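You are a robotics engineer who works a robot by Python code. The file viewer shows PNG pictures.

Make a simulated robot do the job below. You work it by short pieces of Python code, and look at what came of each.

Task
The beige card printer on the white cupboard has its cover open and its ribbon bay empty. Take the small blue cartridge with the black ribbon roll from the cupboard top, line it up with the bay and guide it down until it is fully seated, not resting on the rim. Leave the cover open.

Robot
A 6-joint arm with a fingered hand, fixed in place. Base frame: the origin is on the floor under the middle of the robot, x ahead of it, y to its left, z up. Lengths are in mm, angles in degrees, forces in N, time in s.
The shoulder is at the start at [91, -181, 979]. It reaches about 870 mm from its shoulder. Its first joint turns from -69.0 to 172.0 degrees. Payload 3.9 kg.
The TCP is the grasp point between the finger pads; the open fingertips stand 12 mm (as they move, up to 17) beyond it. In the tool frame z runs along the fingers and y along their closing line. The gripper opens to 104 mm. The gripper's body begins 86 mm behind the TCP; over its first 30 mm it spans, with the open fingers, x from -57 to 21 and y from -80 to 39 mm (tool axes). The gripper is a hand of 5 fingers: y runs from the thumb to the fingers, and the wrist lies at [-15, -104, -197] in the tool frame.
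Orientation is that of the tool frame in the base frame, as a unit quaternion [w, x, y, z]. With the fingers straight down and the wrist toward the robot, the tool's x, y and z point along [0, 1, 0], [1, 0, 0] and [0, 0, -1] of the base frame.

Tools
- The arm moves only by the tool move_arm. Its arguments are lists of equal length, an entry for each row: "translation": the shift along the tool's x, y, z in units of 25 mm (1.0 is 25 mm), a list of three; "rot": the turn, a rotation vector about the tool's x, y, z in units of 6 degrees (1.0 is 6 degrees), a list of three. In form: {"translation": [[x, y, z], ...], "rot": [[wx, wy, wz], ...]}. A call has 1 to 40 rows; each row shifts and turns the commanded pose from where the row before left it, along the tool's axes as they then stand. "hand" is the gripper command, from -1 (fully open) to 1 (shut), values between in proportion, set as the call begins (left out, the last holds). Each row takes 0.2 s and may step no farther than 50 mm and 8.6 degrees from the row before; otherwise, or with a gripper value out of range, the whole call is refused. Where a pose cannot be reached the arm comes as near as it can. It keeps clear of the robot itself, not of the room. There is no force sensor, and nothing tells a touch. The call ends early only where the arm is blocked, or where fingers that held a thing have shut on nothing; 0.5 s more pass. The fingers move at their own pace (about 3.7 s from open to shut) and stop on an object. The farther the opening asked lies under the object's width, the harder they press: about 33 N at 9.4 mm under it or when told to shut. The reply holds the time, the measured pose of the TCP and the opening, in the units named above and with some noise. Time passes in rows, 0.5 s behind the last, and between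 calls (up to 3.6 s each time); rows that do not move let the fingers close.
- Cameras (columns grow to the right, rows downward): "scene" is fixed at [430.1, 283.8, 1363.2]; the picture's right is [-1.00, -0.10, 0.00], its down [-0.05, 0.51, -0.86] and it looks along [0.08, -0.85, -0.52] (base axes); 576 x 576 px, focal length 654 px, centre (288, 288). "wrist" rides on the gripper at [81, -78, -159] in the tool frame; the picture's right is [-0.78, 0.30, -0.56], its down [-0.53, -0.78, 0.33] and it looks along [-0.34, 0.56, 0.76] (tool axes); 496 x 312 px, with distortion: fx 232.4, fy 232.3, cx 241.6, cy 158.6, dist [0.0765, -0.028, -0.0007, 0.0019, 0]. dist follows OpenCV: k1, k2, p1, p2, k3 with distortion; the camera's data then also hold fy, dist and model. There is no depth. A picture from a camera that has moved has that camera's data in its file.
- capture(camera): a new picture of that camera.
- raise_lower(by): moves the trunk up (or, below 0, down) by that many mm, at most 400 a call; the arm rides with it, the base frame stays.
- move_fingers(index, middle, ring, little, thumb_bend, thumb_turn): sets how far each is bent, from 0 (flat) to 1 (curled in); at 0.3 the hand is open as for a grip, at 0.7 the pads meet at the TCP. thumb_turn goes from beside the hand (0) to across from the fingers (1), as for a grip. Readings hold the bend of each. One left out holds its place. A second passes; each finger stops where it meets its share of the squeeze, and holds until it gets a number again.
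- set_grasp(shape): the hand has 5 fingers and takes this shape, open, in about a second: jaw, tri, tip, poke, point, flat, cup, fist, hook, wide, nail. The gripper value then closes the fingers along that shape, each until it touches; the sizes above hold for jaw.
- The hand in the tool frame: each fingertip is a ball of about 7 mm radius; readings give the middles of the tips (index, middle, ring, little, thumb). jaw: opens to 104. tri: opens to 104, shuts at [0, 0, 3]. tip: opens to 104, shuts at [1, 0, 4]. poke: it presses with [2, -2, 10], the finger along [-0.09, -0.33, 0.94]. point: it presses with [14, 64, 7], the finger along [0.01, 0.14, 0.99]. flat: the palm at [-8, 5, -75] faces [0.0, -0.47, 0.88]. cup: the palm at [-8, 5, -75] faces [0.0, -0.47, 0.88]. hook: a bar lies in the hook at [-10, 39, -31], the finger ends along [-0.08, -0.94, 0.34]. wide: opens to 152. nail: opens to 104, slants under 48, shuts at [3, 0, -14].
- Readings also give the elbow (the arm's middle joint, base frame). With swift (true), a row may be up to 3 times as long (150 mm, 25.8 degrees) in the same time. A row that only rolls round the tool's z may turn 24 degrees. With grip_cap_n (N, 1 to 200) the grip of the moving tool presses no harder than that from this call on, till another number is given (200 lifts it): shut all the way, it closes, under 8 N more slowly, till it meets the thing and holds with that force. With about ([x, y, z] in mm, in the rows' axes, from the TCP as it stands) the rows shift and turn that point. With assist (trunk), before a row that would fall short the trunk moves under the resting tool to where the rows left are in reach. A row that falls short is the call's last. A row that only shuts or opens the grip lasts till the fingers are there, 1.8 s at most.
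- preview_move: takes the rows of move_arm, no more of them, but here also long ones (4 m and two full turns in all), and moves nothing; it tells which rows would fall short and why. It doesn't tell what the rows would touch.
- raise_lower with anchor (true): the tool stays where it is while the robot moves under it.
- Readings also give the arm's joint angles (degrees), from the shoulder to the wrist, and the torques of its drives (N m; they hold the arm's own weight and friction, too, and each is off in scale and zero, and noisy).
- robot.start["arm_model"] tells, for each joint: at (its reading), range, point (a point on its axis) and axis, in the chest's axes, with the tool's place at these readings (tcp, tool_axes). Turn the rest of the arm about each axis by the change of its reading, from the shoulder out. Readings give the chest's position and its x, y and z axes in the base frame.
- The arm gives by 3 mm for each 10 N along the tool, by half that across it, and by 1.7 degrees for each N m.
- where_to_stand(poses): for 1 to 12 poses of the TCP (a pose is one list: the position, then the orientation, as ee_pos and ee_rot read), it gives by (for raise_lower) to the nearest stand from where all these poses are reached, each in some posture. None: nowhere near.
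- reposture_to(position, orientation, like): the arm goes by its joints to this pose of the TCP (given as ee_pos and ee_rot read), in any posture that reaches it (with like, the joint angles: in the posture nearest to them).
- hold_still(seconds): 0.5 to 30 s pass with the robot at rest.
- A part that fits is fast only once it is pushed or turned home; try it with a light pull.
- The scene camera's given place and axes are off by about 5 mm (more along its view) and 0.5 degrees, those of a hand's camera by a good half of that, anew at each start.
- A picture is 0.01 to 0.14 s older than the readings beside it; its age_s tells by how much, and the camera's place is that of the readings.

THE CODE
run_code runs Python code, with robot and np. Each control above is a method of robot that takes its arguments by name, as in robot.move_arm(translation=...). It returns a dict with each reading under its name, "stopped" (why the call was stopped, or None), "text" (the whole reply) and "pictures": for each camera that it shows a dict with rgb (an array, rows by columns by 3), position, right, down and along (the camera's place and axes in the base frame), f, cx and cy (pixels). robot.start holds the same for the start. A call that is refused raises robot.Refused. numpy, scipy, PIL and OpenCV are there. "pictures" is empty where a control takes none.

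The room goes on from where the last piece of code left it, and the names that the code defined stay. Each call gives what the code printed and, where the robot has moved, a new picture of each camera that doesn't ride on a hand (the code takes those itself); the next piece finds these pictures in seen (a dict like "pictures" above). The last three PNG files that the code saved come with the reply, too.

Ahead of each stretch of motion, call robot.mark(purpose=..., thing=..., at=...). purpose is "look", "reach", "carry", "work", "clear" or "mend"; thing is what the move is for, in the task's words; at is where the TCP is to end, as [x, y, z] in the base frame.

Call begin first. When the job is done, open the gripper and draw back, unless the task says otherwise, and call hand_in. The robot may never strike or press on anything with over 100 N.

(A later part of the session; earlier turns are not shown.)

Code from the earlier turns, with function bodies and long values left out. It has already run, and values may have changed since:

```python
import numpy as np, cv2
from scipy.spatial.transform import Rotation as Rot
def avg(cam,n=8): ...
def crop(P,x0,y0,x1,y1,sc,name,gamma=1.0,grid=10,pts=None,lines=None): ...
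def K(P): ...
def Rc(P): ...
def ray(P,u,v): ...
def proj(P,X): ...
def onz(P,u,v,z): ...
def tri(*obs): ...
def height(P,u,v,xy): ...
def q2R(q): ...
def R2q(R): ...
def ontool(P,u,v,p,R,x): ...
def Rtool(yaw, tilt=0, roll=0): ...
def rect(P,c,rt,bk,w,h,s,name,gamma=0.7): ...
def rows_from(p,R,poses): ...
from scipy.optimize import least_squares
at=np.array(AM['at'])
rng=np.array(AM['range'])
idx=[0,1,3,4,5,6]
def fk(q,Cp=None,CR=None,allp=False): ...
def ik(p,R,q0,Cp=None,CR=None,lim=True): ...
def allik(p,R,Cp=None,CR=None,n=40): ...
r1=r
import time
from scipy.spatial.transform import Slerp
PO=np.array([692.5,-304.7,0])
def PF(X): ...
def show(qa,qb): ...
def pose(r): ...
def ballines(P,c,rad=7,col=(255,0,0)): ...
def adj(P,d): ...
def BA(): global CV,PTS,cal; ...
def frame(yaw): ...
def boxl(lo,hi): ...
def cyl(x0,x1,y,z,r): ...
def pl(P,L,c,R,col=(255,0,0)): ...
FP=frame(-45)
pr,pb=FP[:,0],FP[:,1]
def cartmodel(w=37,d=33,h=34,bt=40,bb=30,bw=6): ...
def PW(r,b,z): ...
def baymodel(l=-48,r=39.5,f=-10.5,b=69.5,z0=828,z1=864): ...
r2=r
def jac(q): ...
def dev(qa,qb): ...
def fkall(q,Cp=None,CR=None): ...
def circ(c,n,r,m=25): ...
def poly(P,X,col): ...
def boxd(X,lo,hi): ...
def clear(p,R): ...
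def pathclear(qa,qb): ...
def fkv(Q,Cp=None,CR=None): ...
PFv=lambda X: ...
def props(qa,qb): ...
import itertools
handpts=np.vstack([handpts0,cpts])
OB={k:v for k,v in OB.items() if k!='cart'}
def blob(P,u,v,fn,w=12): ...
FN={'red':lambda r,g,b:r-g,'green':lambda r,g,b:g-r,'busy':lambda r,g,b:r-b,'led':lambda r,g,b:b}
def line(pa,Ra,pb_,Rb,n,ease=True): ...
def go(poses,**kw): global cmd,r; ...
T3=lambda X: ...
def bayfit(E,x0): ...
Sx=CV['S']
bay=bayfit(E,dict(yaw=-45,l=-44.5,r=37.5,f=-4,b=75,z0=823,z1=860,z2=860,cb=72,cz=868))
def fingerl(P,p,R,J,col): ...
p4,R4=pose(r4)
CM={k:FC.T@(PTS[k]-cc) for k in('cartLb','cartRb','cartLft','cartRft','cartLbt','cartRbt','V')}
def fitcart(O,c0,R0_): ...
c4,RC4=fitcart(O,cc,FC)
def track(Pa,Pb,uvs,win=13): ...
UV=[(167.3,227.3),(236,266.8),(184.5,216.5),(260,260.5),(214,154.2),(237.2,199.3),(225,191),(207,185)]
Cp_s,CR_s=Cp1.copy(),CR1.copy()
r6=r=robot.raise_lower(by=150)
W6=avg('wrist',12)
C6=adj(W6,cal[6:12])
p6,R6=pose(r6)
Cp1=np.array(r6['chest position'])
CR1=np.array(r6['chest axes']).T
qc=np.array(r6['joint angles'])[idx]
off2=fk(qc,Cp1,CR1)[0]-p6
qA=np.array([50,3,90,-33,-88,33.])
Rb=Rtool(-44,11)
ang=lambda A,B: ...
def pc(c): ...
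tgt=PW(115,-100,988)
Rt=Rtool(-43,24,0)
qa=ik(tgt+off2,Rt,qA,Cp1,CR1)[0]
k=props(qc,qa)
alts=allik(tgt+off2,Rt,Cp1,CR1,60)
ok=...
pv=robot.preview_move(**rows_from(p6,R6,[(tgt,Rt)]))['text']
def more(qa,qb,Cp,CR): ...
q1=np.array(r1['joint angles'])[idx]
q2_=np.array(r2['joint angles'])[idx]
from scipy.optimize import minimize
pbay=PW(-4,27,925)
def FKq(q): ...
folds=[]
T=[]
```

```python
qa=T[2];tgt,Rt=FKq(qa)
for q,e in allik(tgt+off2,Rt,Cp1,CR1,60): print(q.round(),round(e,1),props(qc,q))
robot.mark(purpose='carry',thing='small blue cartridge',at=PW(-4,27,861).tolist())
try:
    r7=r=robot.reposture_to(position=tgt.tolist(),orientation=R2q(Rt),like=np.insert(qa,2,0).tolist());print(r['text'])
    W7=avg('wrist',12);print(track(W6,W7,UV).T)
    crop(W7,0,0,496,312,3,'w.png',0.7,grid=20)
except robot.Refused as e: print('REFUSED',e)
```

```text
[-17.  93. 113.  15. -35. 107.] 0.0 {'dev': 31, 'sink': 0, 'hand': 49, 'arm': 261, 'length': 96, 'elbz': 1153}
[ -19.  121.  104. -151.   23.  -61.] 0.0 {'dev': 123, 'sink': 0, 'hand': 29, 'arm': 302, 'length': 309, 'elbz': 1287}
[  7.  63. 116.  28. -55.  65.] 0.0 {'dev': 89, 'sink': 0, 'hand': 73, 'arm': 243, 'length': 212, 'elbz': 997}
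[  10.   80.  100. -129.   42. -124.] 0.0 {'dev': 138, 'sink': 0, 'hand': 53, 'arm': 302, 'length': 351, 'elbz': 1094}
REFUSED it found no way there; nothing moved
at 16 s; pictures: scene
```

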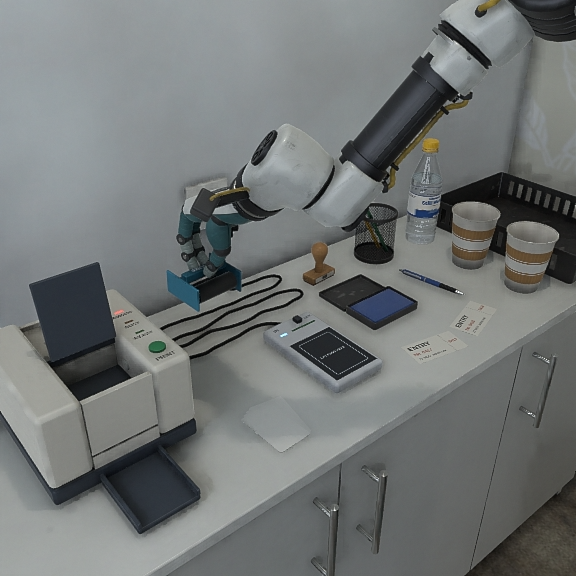

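```python
detq=lambda q:np.linalg.det(jac(q))
def crossdir(qf):
    U,S_,V=np.linalg.svd(jac(qf));n=V[-1]
    gd=np.array([(detq(qf+e*.5)-detq(qf-e*.5)) for e in np.eye(6)])
    d=-(gd-(gd@n)*n);return d/np.linalg.norm(d),n,gd,U[:,-1]
def okp(ps):
    t=robot.preview_move(**rows_from(p6,R6,ps))['text'].split('\n')[0];return 'every row' in t,t
for qf in folds[1:]:
    d,n,gd,u=crossdir(qf);print('d',d,'grad',gd*100,'slope',gd@d)
    for s in(-15,0,15):
        p,R=FKq(qf+s*d);print('  ',s,PF(p).round(),np.degrees(cv2.Rodrigues(R6.T@R)[0].ravel()).round(),round(detq(qf+s*d),2))
    for ss in([-12,-4,4,12],[-12,-8,-4,0,4,8,12],np.arange(-12,12.1,1)):
        ps=[FKq(qf+s*d) for s in ss]+[(PW(100,0,960),Rb),(PW(-4,27,925),Rb),(PW(-4,27,858),Rb)]
        print('   ',len(ss),okp(ps)[1][:130])
```

```text
d [-0.18 -0.86 -0.21  0.01  0.27  0.33] grad [ 0.    1.11  0.19 -0.14 -0.1  -0.  ] slope -0.010272896465495956
   -15 [ 200.    2. 1035.] [-16.  11. -21.] 0.15
   0 [205.  -5. 956.] [ -7.  24. -11.] -0.0
   15 [208. -25. 877.] [ 1. 36.  0.] -0.15
    4 every row is in reach
    7 every row is in reach
    25 every row is in reach
d [-0.25 -0.8  -0.25  0.11  0.3   0.36] grad [ 0.    1.25  0.27 -0.18 -0.09 -0.  ] slope -0.011201587903830587
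   -15 [ 227.   -2. 1045.] [-16.   3. -16.] 0.16
   0 [225. -10. 954.] [-5. 16. -7.] 0.0
   15 [223. -34. 865.] [ 5. 29.  4.] -0.17
    4 every row is in reach
    7 every row is in reach
    25 would fall short: row 26, 27, 28 (row 26: joint 2 at its end (1 is at the shoulder); short by 27.0 mm and 5.0 degrees; another pos
d [-0.26 -0.76 -0.29  0.24  0.31  0.35] grad [-0.    1.3   0.34 -0.21 -0.08 -0.  ] slope -0.011612811185417125
   -15 [ 267.   -9. 1053.] [-15.  -7.  -9.] 0.16
   0 [258. -19. 952.] [-2.  6. -2.] 0.0
   15 [248. -48. 855.] [10. 19.  8.] -0.19
    4 every row is in reach
    7 every row is in reach
    25 every row is in reach
at 16 s; pictures: scene
```

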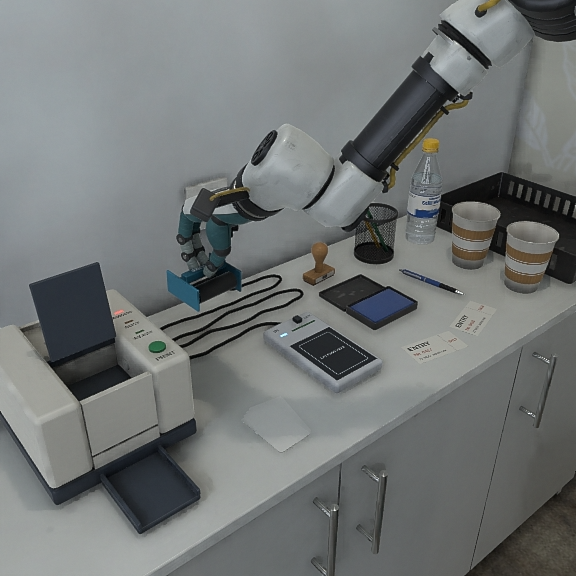

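```python
def jacv(Q):
    p,R,P,A=fkv(np.atleast_2d(Q));return np.stack([np.concatenate([np.cross(A[j],p-P[j])/300,A[j]],1) for j in range(6)],2)
def foldinfo(qf):
    J=jacv(np.vstack([qf,qf+.5*np.eye(6),qf-.5*np.eye(6)]));D=np.linalg.det(J);U,S_,V=np.linalg.svd(J[0]);return D[0],D[1:7]-D[7:],V[-1],U[:,-1]
def herm(a,va,b,vb,n):
    t=np.linspace(0,1,n+1)[1:,None];return (2*t**3-3*t**2+1)*a+(t**3-2*t**2+t)*va+(3*t**2-2*t**3)*b+(t**3-t**2)*vb
qend=ik(PW(10,15,945)+off2,Rb,qA,Cp1,CR1)[0]
def build(x,n=12):
    qf=x[:6].copy()
    for _ in range(2):
        D,gd,nn,u=foldinfo(qf);qf-=D*gd/(gd@gd)
    d=x[6:12]-(x[6:12]@nn)*nn;d=d/np.linalg.norm(d);sl=-gd@d;L=0.05/max(sl,1e-3)
    a,b=qf-L*d,qf+L*d
    Q=np.vstack([qc,herm(qc,x[14:20],a,d*x[12],n),[a+(b-a)*t for t in np.linspace(0,1,n//3+1)[1:]],herm(b,d*x[13],qend,x[20:26],2*n)])
    return Q,sl,qf,u
def costx(x,wa=2.5,verbose=False):
    Q,sl,qf,u=build(x);p,R,P,A=fkv(Q)
    w=Rot.from_matrix(R[1:]@R[:-1].transpose(0,2,1)).as_rotvec(degrees=True);v=np.hstack([np.diff(p,axis=0),wa*w]);l=np.linalg.norm(v,axis=1)
    tn=v/l[:,None];curv=(np.linalg.norm(np.diff(tn,axis=0),axis=1)**2/(l[1:]+l[:-1])*2).sum()
    H=PFv(p[:,None]+np.einsum('nij,kj->nki',R,handpts[:,:3]));hc=np.min([(boxd(H,*bx)-handpts[:,3]).min(1) for bx in OB.values()],0)
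    pen=(np.maximum(0,35-hc[:-8])**2).sum()*.2+(max(0,0.0085-sl)*1e4)**2
    if verbose: print('len',l.sum().round(),'curv',curv,'slope',sl,'clear',hc.round())
    return l.sum()+500*curv+pen
d=crossdir(folds[2])[0]
x0=np.r_[folds[2],d*30,25,40,folds[2]-qc,qend-folds[2]]
t=time.time();s=minimize(costx,x0,method='L-BFGS-B',bounds=[(None,None)]*12+[(15,80),(20,100)]+[(None,None)]*12,options=dict(maxiter=150,maxfun=9000,eps=1e-3));print(time.time()-t,s.fun)
xb=s.x;costx(xb,verbose=True);Q,sl,qf,u=build(xb)
for q in Q:
    p,R=FKq(q);print(q.round(),PF(p).round(),np.degrees(cv2.Rodrigues(R6.T@R)[0].ravel()).round(),round(detq(q),2))
```

```text
6.735228061676025 424.8809895040703
len 375.0 curv 0.0990061420556236 slope 0.00843323049876864 clear [37. 49. 60. 70. 77. 83. 87. 90. 92. 92. 92. 91. 90. 89. 87. 86. 86. 85. 84. 83. 82. 81. 79. 76. 72. 68. 63. 59. 54. 49. 45. 40. 35. 30. 26. 15.  3.
 -4. -6. -9. -9.]
[-40. 139.  99.  44. -33. 124.] [168.  51. 937.] [-0. -0.  0.] 0.64
[-36. 133. 101.  40. -33. 121.] [182.  43. 941.] [ 0.  2. -2.] 0.57
[-32. 127. 104.  37. -33. 118.] [193.  36. 946.] [ 1.  5. -4.] 0.49
[-28. 121. 106.  35. -33. 114.] [202.  30. 951.] [ 0.  8. -5.] 0.43
[-25. 115. 108.  34. -33. 110.] [209.  25. 956.] [-0. 11. -6.] 0.37
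[-21. 109. 109.  33. -33. 106.] [213.  21. 959.] [-1. 13. -7.] 0.31
[-18. 104. 110.  32. -34. 102.] [216.  17. 962.] [-2. 16. -7.] 0.26
[-15. 100. 111.  32. -35.  99.] [217.  15. 964.] [-2. 18. -7.] 0.21
[-13.  95. 111.  31. -35.  96.] [217.  13. 965.] [-3. 20. -8.] 0.16
[-11.  92. 112.  31. -36.  93.] [216.  11. 965.] [-4. 22. -8.] 0.12
[ -9.  89. 112.  31. -36.  91.] [215.  10. 964.] [-4. 24. -7.] 0.09
[ -8.  86. 112.  31. -36.  90.] [213.   9. 964.] [-4. 25. -7.] 0.07
[ -7.  85. 112.  31. -36.  90.] [212.   8. 963.] [-4. 26. -7.] 0.05
[ -7.  83. 112.  29. -35.  91.] [209.   8. 961.] [-5. 29. -6.] 0.03
[ -6.  80. 111.  28. -34.  91.] [205.   7. 960.] [-5. 31. -6.] 0.0
[ -5.  78. 111.  27. -33.  92.] [201.   5. 959.] [-6. 34. -5.] -0.02
[ -5.  76. 111.  26. -32.  93.] [198.   4. 958.] [-6. 36. -4.] -0.05
[ -4.  74. 111.  25. -32.  93.] [195.   3. 957.] [-6. 38. -4.] -0.07
[ -3.  72. 111.  24. -32.  92.] [192.   1. 956.] [-7. 39. -3.] -0.09
[ -2.  70. 111.  23. -33.  91.] [188.  -0. 955.] [-7. 40. -3.] -0.11
[ -1.  67. 112.  23. -34.  90.] [185.  -2. 955.] [-7. 40. -2.] -0.14
[  1.  64. 112.  22. -36.  88.] [181.  -3. 954.] [-8. 41. -2.] -0.16
[  3.  61. 113.  22. -39.  86.] [177.  -4. 954.] [-8. 41. -1.] -0.2
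[  5.  58. 113.  22. -42.  84.] [172.  -6. 954.] [-8. 40. -0.] -0.24
[  7.  55. 114.  21. -45.  81.] [167.  -6. 954.] [-9. 40.  0.] -0.28
[ 10.  52. 114.  20. -48.  78.] [162.  -7. 954.] [-9. 39.  1.] -0.32
[ 12.  48. 114.  19. -52.  75.] [155.  -7. 954.] [-9. 38.  1.] -0.37
[ 15.  45. 113.  18. -55.  71.] [149.  -7. 954.] [-9. 37.  1.] -0.43
[ 18.  41. 113.  17. -59.  68.] [142.  -6. 955.] [-9. 36.  2.] -0.49
[ 21.  37. 112.  16. -63.  65.] [134.  -5. 955.] [-8. 35.  2.] -0.55
[ 24.  34. 111.  14. -66.  61.] [125.  -4. 955.] [-8. 33.  2.] -0.62
[ 27.  30. 109.  12. -70.  58.] [116.  -2. 955.] [-7. 31.  3.] -0.7
[ 31.  26. 107.   9. -73.  55.] [107.   0. 955.] [-6. 30.  3.] -0.78
[ 34.  23. 104.   6. -76.  52.] [ 96.   3. 954.] [-5. 27.  4.] -0.87
[ 38.  19. 101.   2. -78.  49.] [ 85.   5. 953.] [-4. 25.  4.] -0.97
[ 41.  16.  97.  -2. -80.  46.] [ 73.   7. 951.] [-3. 22.  5.] -1.08
[ 45.  12.  92.  -6. -82.  44.] [ 60.   9. 949.] [-2. 19.  5.] -1.19
[ 48.   9.  87. -12. -83.  42.] [ 48.  11. 947.] [-1. 15.  5.] -1.31
[ 52.   6.  81. -18. -83.  40.] [ 35.  13. 946.] [ 0. 10.  6.] -1.41
[ 55.   3.  74. -24. -83.  39.] [ 22.  14. 945.] [0. 5. 6.] -1.5
[ 59.  -0.  66. -32. -82.  38.] [ 10.  15. 945.] [-0. -1.  5.] -1.54
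at 16 s; pictures: none, as the robot has not moved
```

```python
S7=avg('scene',16)
crop(S7,160,240,250,320,13,'a.png',0.6)
crop(W6,0,20,200,240,5,'b.png',0.6,lines=pl(C6,baymodel(bay['l'],bay['r'],bay['f'],bay['b'],bay['z0'],bay['z2']),PO,FP),pts=proj(C6,list(PTS.values())))
for k in FN: print(k,blob(W6,*proj(C6,PTS[k])[0],FN[k],10),proj(C6,PTS[k])[0])
```

```text
red (154.23, 127.32) [153.   128.93]
green (118.62, 161.9) [117.52 163.67]
busy (138.09, 142.88) [137.05 144.65]
led (244.45, 293.75) [243.57 294.65]
at 16 s; pictures: a.png, b.png
```

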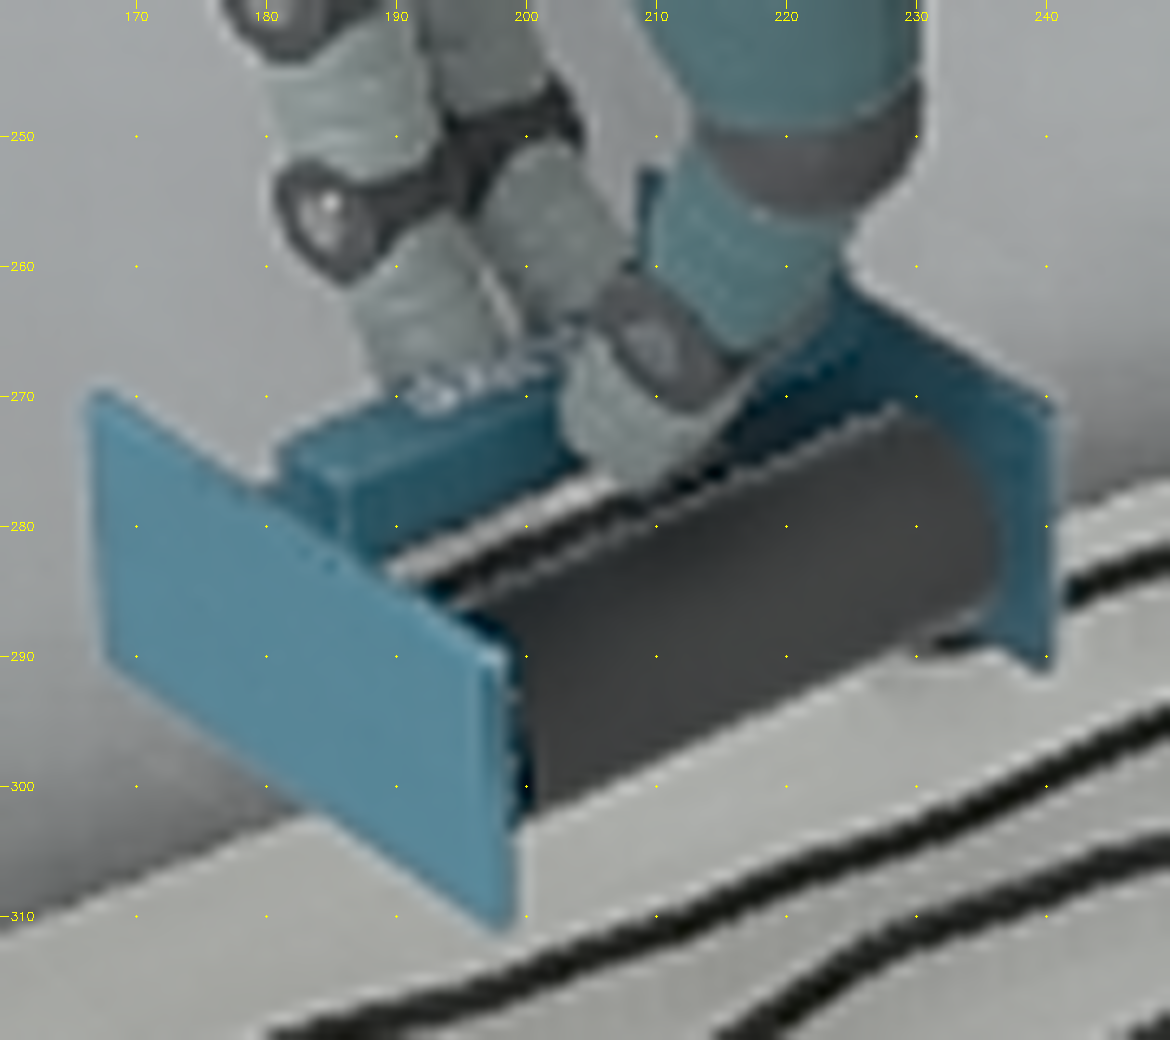

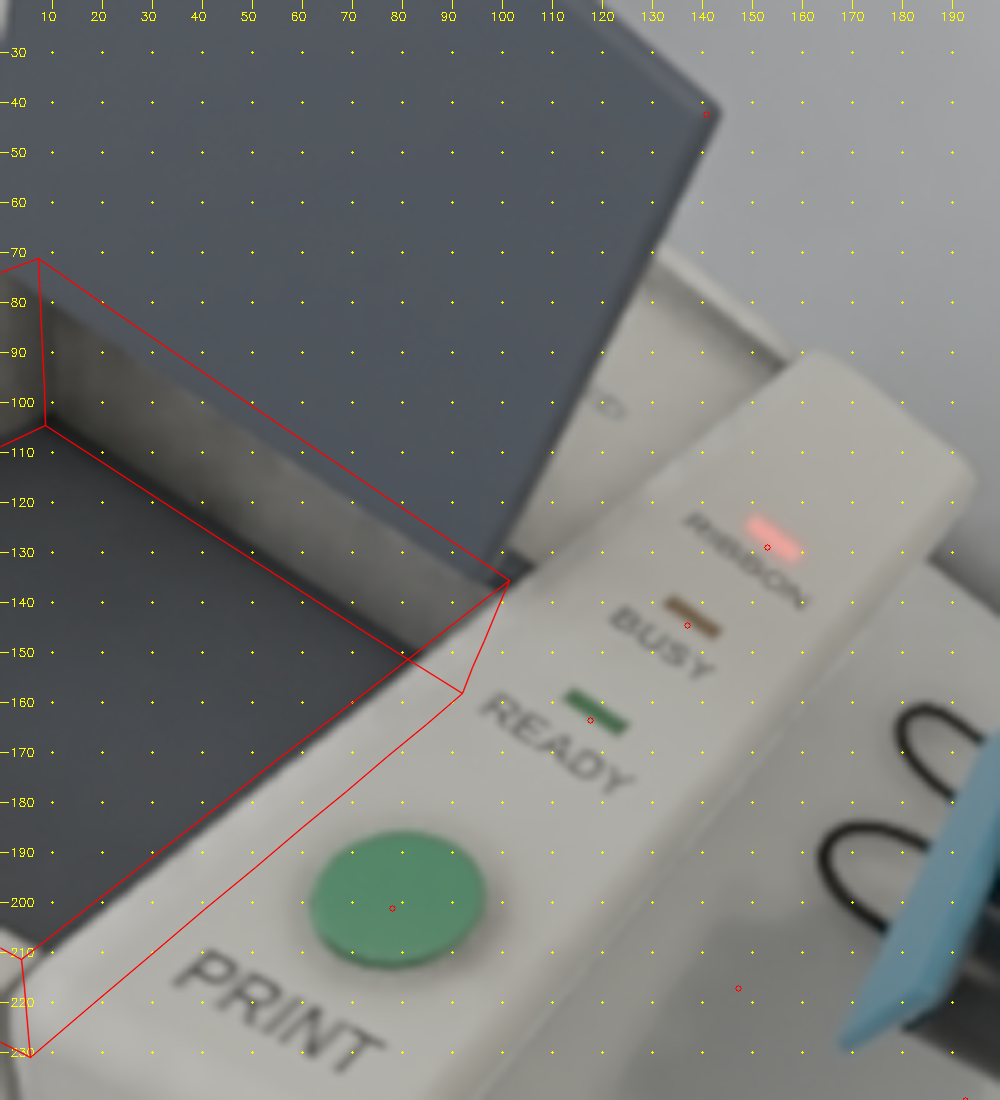

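```python
def reg(P,O,sp=0.8,sr=0.15):
    f=lambda x:np.concatenate([x/np.r_[[sp]*3,[sr]*3]]+[(proj(adj(P,x),X)[0]-uv)/0.3 for X,uv in O])
    s=least_squares(f,np.zeros(6));Q=adj(P,s.x);print('reg shift',FP.T@(Q['position']-P['position']),s.x[3:],(s.fun[6:]*.3).round(1));return Q
C6r=reg(C6,[(PTS[k],blob(W6,*proj(C6,PTS[k])[0],FN[k],10)) for k in FN])
CM['cartLbb']=np.array([-36.7,32.5,0.3])
WO=[('cartLb',(167.6,229.3)),('cartRb',(237.3,265.4)),('cartLft',(184.9,218.4)),('cartRft',(260.5,260.2)),('cartLbt',(213.8,153.8)),('O',(237.3,198.8))]
O=[(C6r,k,uv) for k,uv in WO]+[(Sx,'cartLb',(198,311.3)),(Sx,'cartRb',(239.8,291.3)),(Sx,'cartLft',(197.5,289.8)),(Sx,'cartRft',(240.2,270.6)),(Sx,'barL',(185.7,275.8)),(Sx,'cartLbt',(167,269.6)),(Sx,'cartLbb',(167.7,290.3))]
c6,RC6=fitcart(O,p6+R6@R4.T@(c4-p4),R6@R4.T@RC4)
print(PF(c6),np.degrees(cv2.Rodrigues(FP.T@RC6)[0].ravel()))
# cartridge in the wrist camera's frame, then in the tool frame
cin=Rc(C6r)@(c6-C6r['position']);Rin=Rc(C6r)@RC6
ct=R6.T@(C6['position']+Rc(C6).T@cin-p6);Rct=R6.T@Rc(C6).T@Rin;Rct=Rot.from_matrix(Rct).as_matrix()
print('in tool',ct,'\n',Rct)
print([Rct.T@(np.array(t)-ct) for t in r6['fingertips']])
Rlevel=FP@Rct.T;print('tool axes in printer frame when level\n',FP.T@Rlevel)
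print('knuckle in cart frame',Rct.T@(np.array([-9,43.5,-31.5])-ct))
crop(S7,160,240,250,320,13,'a.png',0.6,lines=pl(Sx,cartmodel(),c6,RC6))
```

```text
reg shift [ 0.34 -0.54 -1.27] [0.08 0.13 0.08] [-0.2  0.1  0.   0.   0.1  0.2 -0.1 -0.1]
res [ 0.2 -0.4 -0.1  0.2  0.2  0.6  0.   0.4 -0.  -0.   0.3  0.2 -0.3 -0.3  0.  -0.1 -0.1 -0.4 -0.5 -0.1 -0.6  1.  -0.6 -0.2  0.1  0.4]
[166.61  56.59 897.09] [ 2.78 -0.08  4.94]
in tool [ 0.61 -0.62 38.86] 
 [[-1.   -0.03  0.01]
 [-0.02  0.99  0.14]
 [-0.01  0.14 -0.99]]
[array([-8.01,  7.47, 38.05]), array([10.74,  9.15, 37.23]), array([ 26.28, -18.21, 101.68]), array([ 38.77, -19.88, 105.73]), array([  1.65, -11.58,  35.08])]
tool axes in printer frame when level
 [[-1.   -0.02 -0.01]
 [-0.03  0.99  0.14]
 [ 0.01  0.14 -0.99]]
knuckle in cart frame [ 9.48 34.28 75.66]
at 16 s; pictures: a.png
```

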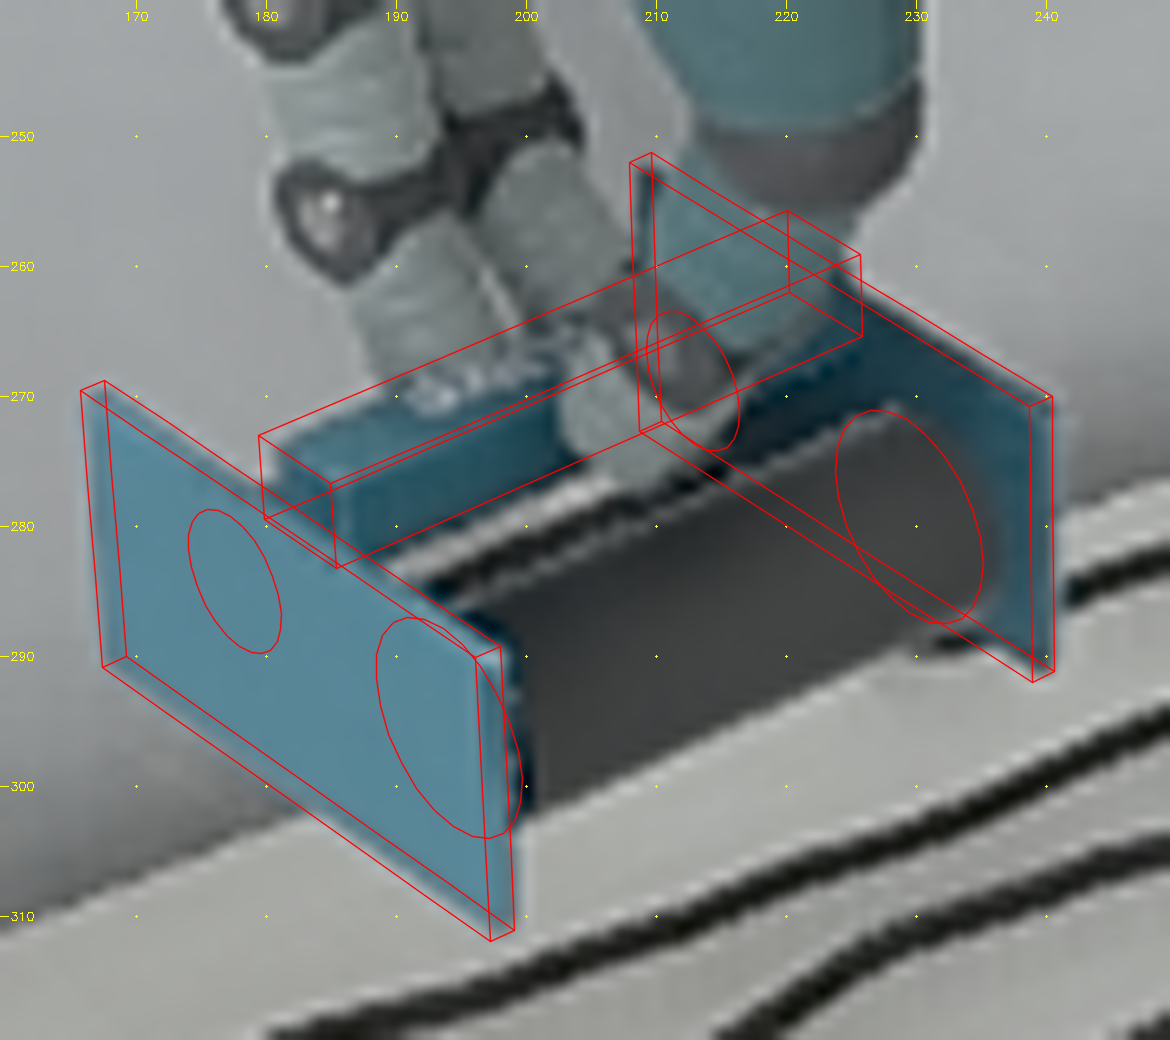

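```python
hp=np.array([[9,12,3,8],[-10,13,3,8],[-9,28,-7,8],[-9,43.5,-31.5,8.5],[9,31,-38,9],[0,-8,2,8],[2,-22,-22,11],[5,-45,-70,20],[10,30,-85,12],[-45,20,-85,15],[-28,30,-35,11],[-45,25,-45,11],[81,-78,-159,28],[-11,-72,-156,42],[-15,-104,-197,55]],float)
cpts=np.array([list(ct+Rct@np.array([x,y,z]))+[0] for x,y,z in itertools.product((-37,0,37),(-33,33),(0,34))])
handpts=np.vstack([hp,cpts])
OB={'printer':([-105,-20,731],[98,185,875]),'table':([-300,-165,0],[900,300,757]),'wall':([-300,270,0],[900,400,2000])}
for i in range(5): OB['cov%d'%i]=([-48,68+3.3*i,872+21*i],[39,92,893+21*i])
def toolfor(r_,b_,z_,pitch=0):
    Rc_=FP@Rot.from_euler('x',pitch,degrees=True).as_matrix();R=Rc_@Rct.T;return PW(r_,b_,z_)-R@ct,R
ppre,Rpre=toolfor(-4.2,26,895,1);print(PF(ppre))
qend=ik(ppre+off2,Rpre,qA,Cp1,CR1)[0];print(qend)
def costx(x,wa=2.5,smin=0.0095,verbose=False):
    Q,sl,qf,u=build(x);p,R,P,A=fkv(Q)
    w=Rot.from_matrix(R[1:]@R[:-1].transpose(0,2,1)).as_rotvec(degrees=True);v=np.hstack([np.diff(p,axis=0),wa*w]);l=np.linalg.norm(v,axis=1)
    tn=v/l[:,None];curv=(np.linalg.norm(np.diff(tn,axis=0),axis=1)**2/(l[1:]+l[:-1])*2).sum()
    H=PFv(p[:,None]+np.einsum('nij,kj->nki',R,handpts[:,:3]));hc=np.min([(boxd(H,*bx)-handpts[:,3]).min(1) for bx in OB.values()],0)
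    need=np.r_[np.full(len(Q)-6,30),26,23,20,17,14,0]
    pen=(np.maximum(0,need-hc)**2).sum()*1+(max(0,smin-sl)*1e4)**2
    if verbose: print('len',l.sum().round(),'curv',curv,'slope',sl,'clear',hc.round())
    return l.sum()+800*curv+pen
XS={}
for wa in(4,7):
    qf=folds[3];d=crossdir(qf)[0];x0=np.r_[qf,d*30,25,40,qf-qc,qend-qf]
    s=minimize(costx,x0,args=(wa,),method='L-BFGS-B',bounds=[(None,None)]*12+[(20,80),(30,100)]+[(None,None)]*12,options=dict(maxiter=250,maxfun=12000,eps=1e-3))
    XS[wa]=s.x;costx(s.x,wa,verbose=True);Q,sl,qf,u=build(s.x)
    for q in Q[::2]:
        p,R=FKq(q);print(q.round(),PF(p).round(),np.degrees(cv2.Rodrigues(R6.T@R)[0].ravel()).round(),round(detq(q),2))
```

```text
[ -3.09  20.62 933.48]
[ 61.18  -0.04  60.28 -29.87 -79.81  39.5 ]
len 543.0 curv 0.10318676862665883 slope 0.009432119398432954 clear [ 38.  58.  75.  89. 100. 108. 115. 120. 123. 125. 126. 126. 126. 125. 125. 123. 122. 120. 119. 118. 118. 117. 117. 117. 117. 117. 117. 116. 114.
 112. 109. 103.  96.  87.  74.  57.  37.  20.  15.  -0.   9.]
[-40. 139.  99.  44. -33. 124.] [168.  51. 937.] [-0. -0.  0.] 0.64
[-32. 125. 103.  38. -35. 116.] [209.  44. 946.] [ 0.  4. -2.] 0.5
[-24. 113. 106.  35. -37. 107.] [233.  40. 955.] [-1.  8. -3.] 0.38
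[-17. 102. 108.  33. -39.  99.] [247.  39. 961.] [-3. 11. -3.] 0.27
[-11.  94. 109.  33. -41.  92.] [254.  41. 964.] [-5. 14. -3.] 0.18
[ -7.  88. 108.  33. -42.  87.] [257.  43. 964.] [-5. 17. -3.] 0.1
[ -5.  84. 107.  32. -42.  86.] [257.  47. 962.] [-6. 19. -1.] 0.05
[ -4.  81. 106.  30. -40.  87.] [256.  53. 958.] [-7. 23.  0.] 0.0
[ -3.  77. 104.  28. -37.  89.] [254.  59. 954.] [-8. 27.  2.] -0.05
[ -1.  75. 103.  27. -37.  89.] [252.  62. 953.] [-9. 30.  4.] -0.08
[  1.  72. 103.  27. -38.  88.] [249.  64. 956.] [-9. 32.  5.] -0.12
[  5.  69. 103.  28. -41.  86.] [244.  66. 961.] [-9. 33.  7.] -0.17
[  9.  65. 103.  29. -45.  83.] [238.  68. 968.] [-8. 34.  9.] -0.23
[ 15.  61. 102.  29. -50.  79.] [231.  72. 974.] [-8. 34. 10.] -0.31
[ 21.  56. 101.  28. -56.  74.] [222.  76. 979.] [-7. 34. 11.] -0.42
[ 27.  50.  99.  26. -61.  69.] [210.  82. 980.] [-7. 33. 12.] -0.55
[ 33.  43.  95.  22. -67.  63.] [193.  88. 977.] [-6. 31. 13.] -0.72
[ 40.  35.  90.  14. -72.  57.] [167.  91. 967.] [-4. 27. 14.] -0.92
[ 47.  25.  82.   4. -76.  51.] [127.  87. 951.] [-2. 22. 14.] -1.15
[ 54.  13.  73. -11. -79.  45.] [ 71.  66. 936.] [ 1. 13. 11.] -1.38
[ 61.  -0.  60. -30. -80.  39.] [ -3.  21. 933.] [ 2. -1.  5.] -1.51
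len 630.0 curv 0.1068164466948608 slope 0.009426897815548452 clear [ 38.  66.  90. 108. 123. 133. 141. 146. 148. 144. 139. 133. 128. 119. 109. 100.  90.  84.  78.  72.  67.  63.  59.  56.  54.  52.  51.  50.  49.
  49.  49.  49.  50.  51.  53.  51.  22.   0.  -0.   0.   9.]
[-40. 139.  99.  44. -33. 124.] [168.  51. 937.] [-0. -0.  0.] 0.64
[-31. 125. 103.  40. -37. 115.] [220.  53. 952.] [-1.  2.  0.] 0.54
[-24. 113. 106.  36. -41. 105.] [254.  52. 958.] [-2.  4.  0.] 0.42
[-17. 102. 107.  33. -45.  97.] [275.  50. 957.] [-4.  6. -0.] 0.3
[-12.  93. 108.  31. -48.  90.] [285.  49. 951.] [-5.  7. -0.] 0.19
[ -9.  87. 108.  28. -50.  85.] [291.  50. 942.] [-6.  8.  0.] 0.1
[ -8.  83. 107.  26. -49.  84.] [295.  51. 932.] [-6.  9.  0.] 0.05
[ -8.  80. 105.  24. -47.  84.] [301.  55. 915.] [-7. 10.  1.] 0.0
[ -9.  77. 103.  21. -45.  85.] [308.  57. 896.] [-7. 11.  2.] -0.05
[ -9.  74. 102.  19. -44.  84.] [311.  56. 884.] [-7. 12.  3.] -0.09
[ -8.  71. 102.  18. -46.  82.] [312.  53. 874.] [-7. 12.  3.] -0.13
[ -6.  68. 103.  17. -48.  79.] [311.  49. 865.] [-7. 11.  4.] -0.18
[ -3.  63. 103.  16. -52.  75.] [308.  45. 860.] [-6. 10.  4.] -0.25
[  1.  58. 103.  15. -57.  71.] [302.  43. 856.] [-6.  9.  5.] -0.34
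[  7.  53. 102.  13. -62.  66.] [292.  43. 854.] [-5.  8.  6.] -0.45
[ 13.  46. 100.  10. -67.  60.] [278.  45. 853.] [-5.  7.  8.] -0.59
[ 20.  39.  97.   5. -71.  55.] [254.  49. 853.] [-3.  6.  9.] -0.76
[ 29.  31.  91.  -0. -75.  50.] [218.  53. 855.] [-2.  6. 11.] -0.96
[ 38.  21.  84.  -8. -78.  46.] [165.  53. 863.] [ 1.  5. 11.] -1.2
[ 49.  11.  74. -18. -80.  42.] [ 91.  45. 886.] [ 2.  3. 10.] -1.41
[ 61.  -0.  60. -30. -80.  39.] [ -3.  21. 933.] [ 2. -1.  5.] -1.51
at 16 s; pictures: none, as the robot has not moved
```

```python
qend=ik(PW(100,5,948)+off2,Rpre@Rot.from_euler('y',5,degrees=True).as_matrix(),qA,Cp1,CR1)[0]
def cost2(x,wa,smin):
    Q=build(x)[0];p=PFv(fkv(Q)[0]);return costx(x,wa,smin)+(np.maximum(0,925-p[:,2])**2).sum()*.3+(np.maximum(0,p[12:,1]-15)**2).sum()*.05
def resample(Q,mm=28,deg=5,dq=9):
    from scipy.interpolate import interp1d
    p,R,_,_=fkv(Q);w=np.linalg.norm(Rot.from_matrix(R[1:]@R[:-1].transpose(0,2,1)).as_rotvec(degrees=True),axis=1)
    l=np.max([np.linalg.norm(np.diff(p,axis=0),axis=1)/mm,w/deg,np.abs(np.diff(Q,axis=0)).max(1)/dq],0);c=np.r_[0,np.cumsum(l)];n=int(np.ceil(c[-1]))
    return interp1d(c,Q,axis=0)(np.linspace(0,c[-1],n+1)[1:].clip(0,c[-1]))
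def sub(ps,k):
    out=[];a=(p6,R6)
    for b in ps: out+=line(*a,*b,k,False);a=b
    return out
def dls(ps,lam,w,it):
    q=qc.copy()
    for p,R in ps:
        for _ in range(it):
            a,b,_,_=fkv(q[None]);J=jacv(q)[0]*np.r_[[.3]*3,[w]*3][:,None];e=np.r_[(p-a[0])/1000,w*cv2.Rodrigues(R@b[0].T)[0].ravel()]
            dq=J.T@np.linalg.solve(J@J.T+lam**2*np.eye(6),e);q=q+np.degrees(dq*min(1,.2/np.abs(dq).max()))
    return detq(q)<0
tail=[(PW(100,5,948),Rpre),(ppre,Rpre),toolfor(-4,26,818)]
for wa,smin in((4,0.0095),(5,0.0105)):
    qf=folds[2];d=crossdir(qf)[0];x0=np.r_[qf,d*30,25,40,qf-qc,qend-qf]
    s=minimize(cost2,x0,args=(wa,smin),method='L-BFGS-B',bounds=[(None,None)]*12+[(25,80),(35,100)]+[(None,None)]*12,options=dict(maxiter=200,maxfun=7000,eps=1e-3))
    XS[wa]=s.x;costx(s.x,wa,smin,verbose=True);Q,sl,qf,u=build(s.x);Qr=resample(Q)
    for q in Qr:
        p,R=FKq(q);print(q.round(),PF(p).round(),np.degrees(cv2.Rodrigues(R6.T@R)[0].ravel()).round(),round(detq(q),2))
    u3=u[:3]/np.linalg.norm(u[:3]);u3*=np.sign(u3@pr)
    for e in(-3,-1.5,0,1.5,3):
        ps=[(FKq(q)[0]+e*u3,FKq(q)[1]) for q in Qr if detq(q)>-0.3]
        print(e,[okp(sub(ps,k)[-37:]+tail)[1][:40] for k in(1,2,3)],[bool(dls(sub(ps,k),lam,w,it)) for k,lam,w,it in((2,.01,.3,10),(2,.05,.3,10),(10,.03,.5,3),(2,.03,1,30),(10,.01,.3,10))])
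```

```text
len 374.0 curv 0.10812584398213687 slope 0.009401416519782753 clear [ 38.  55.  70.  82.  92.  99. 104. 107. 108. 107. 105. 103. 100.  96.  92.  88.  85.  83.  80.  78.  76.  73.  70.  67.  64.  61.  58.  54.  50.
  47.  44.  41.  39.  37.  37.  37.  33.  31.  31.  32.  34.]
[-34. 131. 103.  41. -35. 118.] [193.  41. 945.] [ 0.  1. -2.] 0.56
[-28. 122. 107.  38. -37. 111.] [213.  33. 953.] [-0.  4. -4.] 0.47
[-22. 113. 109.  36. -39. 103.] [227.  26. 960.] [-1.  6. -6.] 0.38
[-16. 104. 111.  35. -41.  95.] [236.  22. 963.] [-2.  9. -7.] 0.29
[-11.  95. 112.  34. -43.  88.] [240.  18. 963.] [-3. 12. -8.] 0.19
[ -6.  86. 112.  33. -44.  83.] [237.  16. 957.] [-4. 16. -8.] 0.08
[ -5.  81. 112.  30. -42.  84.] [232.  16. 947.] [-5. 21. -6.] 0.02
[ -5.  77. 111.  28. -40.  85.] [225.  15. 938.] [-5. 26. -4.] -0.04
[ -2.  69. 111.  25. -41.  84.] [216.  10. 929.] [-6. 30. -2.] -0.12
[  4.  60. 112.  23. -49.  79.] [204.   3. 925.] [-6. 30.  1.] -0.24
[ 10.  52. 113.  21. -58.  72.] [189.  -0. 926.] [-6. 29.  2.] -0.36
[ 18.  43. 112.  18. -67.  65.] [173.  -1. 929.] [-5. 27.  3.] -0.5
[ 25.  34. 109.  12. -76.  57.] [155.  -0. 933.] [-4. 23.  4.] -0.66
[ 33.  26. 105.   5. -83.  49.] [136.   2. 938.] [-3. 19.  5.] -0.84
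[ 39.  20. 100.  -2. -87.  43.] [121.   4. 941.] [-1. 14.  5.] -1.0
[ 44.  15.  95.  -8. -90.  38.] [110.   5. 944.] [0. 9. 5.] -1.14
[ 48.  12.  90. -15. -92.  35.] [100.   5. 948.] [2. 4. 5.] -1.26
code47:18: RuntimeWarning: divide by zero encountered in scalar divide
  dq=J.T@np.linalg.solve(J@J.T+lam**2*np.eye(6),e);q=q+np.degrees(dq*min(1,.2/np.abs(dq).max()))
-3 ['would fall short: row 11, 12, 13 (row 11', 'would fall short: row 21, 22, 23 (row 21', 'would fall short: row 31, 32, 33 (row 31'] [False, False, False, False, False]
-1.5 ['would fall short: row 11, 12, 13 (row 11', 'would fall short: row 21, 22, 23 (row 21', 'would fall short: row 31, 32, 33 (row 31'] [False, True, False, False, False]
0 ['every row is in reach', 'would fall short: row 21, 22, 23 (row 21', 'would fall short: row 31, 32, 33 (row 31'] [True, True, True, True, True]
1.5 ['every row is in reach', 'every row is in reach', 'every row is in reach'] [True, True, True, True, True]
3 ['would fall short: row 7, 8 (row 7: the a', 'would fall short: row 15, 16 (row 15: th', 'would fall short: row 22, 23, 24 (row 22'] [True, True, True, True, True]
len 422.0 curv 0.11469817270620085 slope 0.010398117033063689 clear [ 38.  59.  78.  93. 106. 115. 121. 125. 126. 125. 123. 119. 114. 109. 104.  99.  94.  91.  88.  85.  82.  79.  76.  73.  70.  66.  62.  59.  55.
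  51.  48.  45.  42.  39.  38.  37.  38.  36.  33.  33.  34.]
[-34. 133. 103.  43. -36. 118.] [192.  42. 948.] [ 0.  0. -1.] 0.59
[-28. 124. 107.  41. -39. 110.] [214.  33. 960.] [-0.  1. -3.] 0.51
[-21. 116. 110.  40. -43. 101.] [231.  25. 971.] [-1.  3. -5.] 0.43
[-14. 107. 113.  39. -46.  93.] [243.  20. 979.] [-2.  5. -6.] 0.34
[ -8.  98. 114.  38. -49.  85.] [248.  17. 982.] [-3.  7. -7.] 0.24
[ -3.  89. 115.  37. -51.  79.] [247.  15. 979.] [-4. 11. -8.] 0.13
[ -1.  83. 114.  36. -50.  77.] [241.  15. 967.] [-4. 15. -7.] 0.04
[ -1.  79. 112.  34. -48.  78.] [235.  15. 953.] [-4. 20. -5.] -0.02
[ -1.  74. 111.  32. -46.  79.] [229.  14. 939.] [-3. 24. -3.] -0.08
[  4.  65. 112.  30. -51.  76.] [219.   8. 928.] [-3. 26. -0.] -0.2
[ 10.  56. 112.  27. -60.  71.] [205.   4. 925.] [-3. 26.  2.] -0.32
[ 17.  47. 112.  23. -69.  65.] [190.   1. 927.] [-2. 25.  3.] -0.46
[ 24.  39. 110.  17. -77.  58.] [172.   1. 931.] [-2. 22.  4.] -0.61
[ 32.  30. 106.  10. -84.  51.] [152.   3. 936.] [-1. 19.  5.] -0.78
[ 39.  22. 101.   1. -89.  44.] [131.   4. 941.] [ 0. 14.  5.] -0.96
[ 44.  16.  95.  -7. -91.  39.] [114.   5. 945.] [1. 9. 5.] -1.13
[ 48.  12.  90. -15. -92.  35.] [100.   5. 948.] [2. 4. 5.] -1.26
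-3 ['would fall short: row 11, 12, 13 (row 11', 'would fall short: row 21, 22, 23 (row 21', 'would fall short: row 31, 32, 33 (row 31'] [False, False, False, False, False]
-1.5 ['would fall short: row 11, 12, 13 (row 11', 'would fall short: row 21, 22, 23 (row 21', 'would fall short: row 31, 32, 33 (row 31'] [False, True, False, False, False]
0 ['would fall short: row 11, 12, 13 (row 11', 'would fall short: row 21, 22, 23 (row 21', 'every row is in reach'] [True, True, True, True, True]
1.5 ['every row is in reach', 'every row is in reach', 'every row is in reach'] [True, True, True, True, True]
3 ['would fall short: row 7, 8 (row 7: the a', 'would fall short: row 14, 16, 17 (row 14', 'would fall short: row 22, 23, 24, 25, 26'] [True, True, True, True, True]
at 16 s; pictures: scene
```

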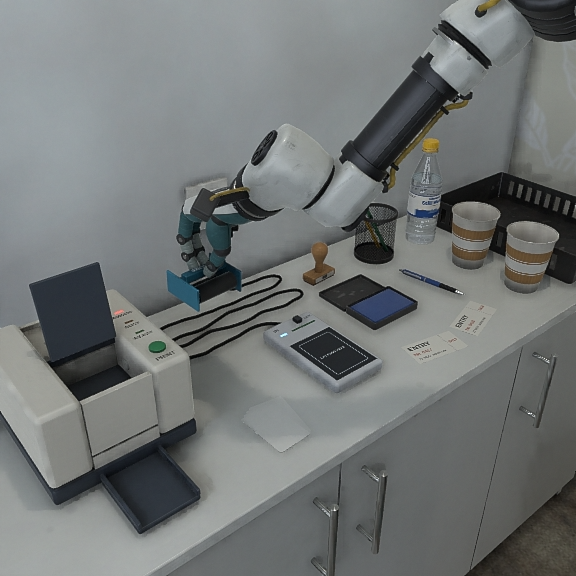

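```python
Q,sl,qf,u=build(XS[4]);Qr=resample(Q);u3=u[:3]/np.linalg.norm(u[:3]);u3*=np.sign(u3@pr)
cmd=(p6.copy(),R6.copy())
robot.mark(purpose='carry',thing='small blue cartridge',at=toolfor(-4.2,26.5,820.5)[0].tolist())
r7=go([(FKq(q)[0]+1.0*u3,FKq(q)[1]) for q in Qr[:5]])
q7=np.array(r7['joint angles'])[idx];print(Qr[4],q7,detq(q7))
W7=avg('wrist',8);print(track(W6,W7,UV).T)
def sub(ps,k):
    out=[];a=cmd
    for b in ps: out+=line(*a,*b,k,False);a=b
    return out
def okp(ps):
    t=robot.preview_move(**rows_from(*cmd,ps))['text'].split('\n')[0];return 'every row' in t,t
for e in np.arange(-2,5.1,.5):
    ps=[(FKq(q)[0]+e*u3,FKq(q)[1]) for q in Qr[5:11]]
    print(e,[(lambda o:'OK' if o[0] else ('bounce' if 'joint 2' in o[1] else o[1][17:125]))(okp(sub(ps,k)+tail)) for k in(1,2,6)])
```

```text
None time: 17.8
ee_pos: [536.1, -488.1, 964.6]
ee_rot: [0.071, 0.854, 0.495, 0.142]
grip_width: 11.7
shape: tri
bend: [0.66, 0.66, 1.0, 1.0, 0.68, 1.0]
fingertips: [[8.8, 12.2, 2.3], [-10.0, 13.3, 3.1], [-24.2, -5.3, -64.7], [-36.6, -6.7, -69.1], [-0.4, -7.3, 2.5]]
joint angles: [-11.1, 95.5, 0.0, 112.7, 33.4, -43.6, 88.8]
joint torques: [8.59, 14.72, 0.07, -0.45, -1.19, 0.35, 0.05]
elbow: [75.1, -508.7, 1172.6]
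joints allow a turn about the tool's z of: [80.0, 0.0]
trunk travel left (down, up): [-257.0, 200.0]
chest position: [0.2, -4.9, 1151.3]
chest axes: [[0.9943, 0.0006, -0.1063], [-0.0001, 1.0, 0.0043], [0.1063, -0.0043, 0.9943]]
err [ 1.23 -0.75  1.52] [-0.52 -0.02 -0.21]
[-10.9   95.04 112.29  34.02 -42.91  88.17] [-11.1  95.5 112.7  33.4 -43.6  88.8] 0.19478539742795478
[[17.28 -0.2  -0.18 -8.34 -2.3   0.04 -0.18  0.25]
 [-9.97 -0.15  0.25  5.11  4.14  0.04  0.01 -0.22]]
-2.0 ['bounce', 'bounce', 'bounce']
-1.5 ['bounce', 'bounce', 'bounce']
-1.0 ['bounce', 'bounce', 'bounce']
-0.5 ['bounce', 'OK', 'bounce']
0.0 ['bounce', 'OK', 'OK']
0.5 ['OK', 'OK', 'OK']
1.0 ['OK', 'OK', 'OK']
1.5 ['OK', " row 5 (row 5: the arm can't take that pose from this posture; short by 5.0 mm and 3.0 degrees; another post", 'OK']
2.0 [" row 2 (row 2: the arm can't take that pose from this posture; short by 4.0 mm and 2.0 degrees; another post", " row 6 (row 6: the arm can't take that pose from this posture; short by 4.0 mm and 3.0 degrees; another post", 'OK']
2.5 [" row 2, 3 (row 2: the arm can't take that pose from this posture; short by 7.0 mm and 4.0 degrees; another p", " row 5, 6 (row 5: the arm can't take that pose from this posture; short by 5.0 mm and 3.0 degrees; another p", 'OK']
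3.0 [" row 2, 3 (row 2: the arm can't take that pose from this posture; short by 5.0 mm and 3.0 degrees; another p", " row 3, 4, 5 (row 3: the arm can't take that pose from this posture; short by 4.0 mm and 2.0 degrees; anothe", 'OK']
3.5 [" row 2, 3 (row 2: the arm can't take that pose from this posture; short by 9.0 mm and 5.0 degrees; another p", " row 3, 4, 5, 6 (row 3: the arm can't take that pose from this posture; short by 5.0 mm and 3.0 degrees; ano", " row 11, 12, 13, 14 (row 11: the arm can't take that pose from this posture; short by 3.0 mm and 2.0 degrees"]
4.0 [" row 2, 3 (row 2: the arm can't take that pose from this posture; short by 10.0 mm and 5.0 degrees; another ", " row 3, 4, 5, 6, 7 (row 3: the arm can't take that pose from this posture; short by 4.0 mm and 2.0 degrees; ", " row 12, 13, 14, 15, 18, 19, 20 (row 12: the arm can't take that pose from this posture; short by 4.0 mm and"]
4.5 [" row 2, 3, 4 (row 2: the arm can't take that pose from this posture; short by 10.0 mm and 5.0 degrees; anoth", " row 3, 4, 5, 6, 7 (row 3: the arm can't take that pose from this posture; short by 4.0 mm and 2.0 degrees; ", " row 10, 11, 12, 14, 15, 16, 17, 18, 19, 20 (row 10: the arm can't take that pose from this posture; short b"]
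5.0 [" row 2, 3, 4 (row 2: the arm can't take that pose from this posture; short by 9.0 mm and 5.0 degrees; anothe", " row 3, 4, 5, 6, 7 (row 3: the arm can't take that pose from this posture; short by 5.0 mm and 3.0 degrees; ", " row 10, 11, 12, 13, 14, 15, 16, 17, 18, 19, 20, 21 (row 10: the arm can't take that pose from this posture;"]
at 18 s; pictures: scene
```

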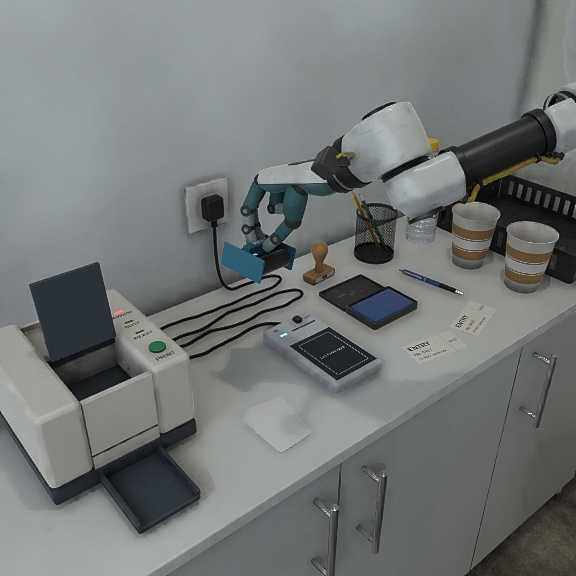

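```python
ps=[(FKq(q)[0]+0.9*u3,FKq(q)[1]) for q in Qr[5:10]]
o=okp(ps+tail);print(o)
if o[0]:
    r8=go(ps)
    q8=np.array(r8['joint angles'])[idx];print(Qr[9],q8,detq(q8))
    W8=avg('wrist',8);print(track(W6,W8,UV).T)
```

```text
(True, 'every row is in reach')
None time: 19.3
ee_pos: [552.5, -452.2, 926.2]
ee_rot: [0.015, 0.852, 0.432, 0.296]
grip_width: 10.5
shape: tri
bend: [0.66, 0.66, 1.0, 1.0, 0.68, 1.0]
fingertips: [[8.0, 13.1, 2.8], [-9.9, 13.9, 3.1], [-24.2, -5.3, -64.7], [-36.6, -6.7, -69.1], [-1.2, -8.6, 1.1]]
joint angles: [3.7, 60.5, 0.0, 112.6, 23.2, -49.1, 78.8]
joint torques: [8.32, 13.73, 0.03, 3.42, -1.3, 0.89, -0.03]
elbow: [60.6, -470.0, 986.8]
joints allow a turn about the tool's z of: [70.0, -30.0]
trunk travel left (down, up): [-257.0, 200.0]
chest position: [0.8, -4.4, 1151.5]
chest axes: [[0.9943, 0.0003, -0.107], [0.0001, 1.0, 0.0035], [0.107, -0.0035, 0.9942]]
err [ 2.64 -0.74  0.95] [-0.24  0.07 -0.03]
[  3.73  60.4  112.34  23.46 -48.88  78.82] [  3.7  60.5 112.6  23.2 -49.1  78.8] -0.23533032130705028
[[ 6.78  2.15 -0.53  1.19  0.4   0.34  0.13 -0.6 ]
 [ 1.37 -1.6   6.07  0.93 -3.59  0.93  1.71  2.09]]
at 19 s; pictures: scene
```

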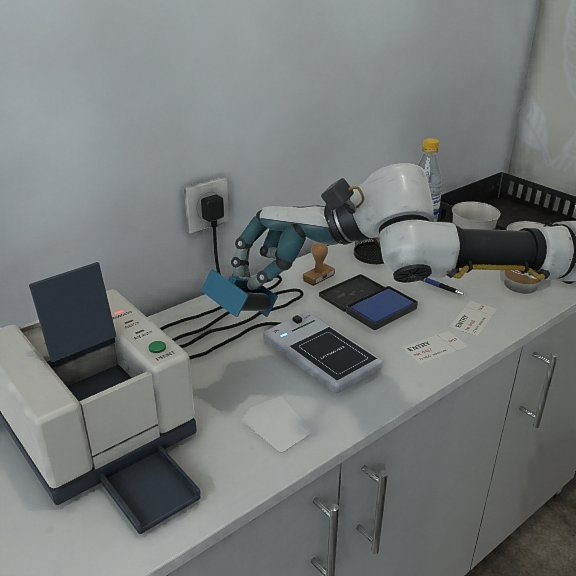

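```python
W8=avg('wrist',12);S8=avg('scene',16)
crop(W8,150,140,290,280,8,'a.png',0.55)
crop(S8,195,245,290,325,12,'b.png',0.6)
crop(W7,150,140,290,280,8,'c.png',0.55)
```

```text
at 19 s; pictures: a.png, b.png, c.png
```

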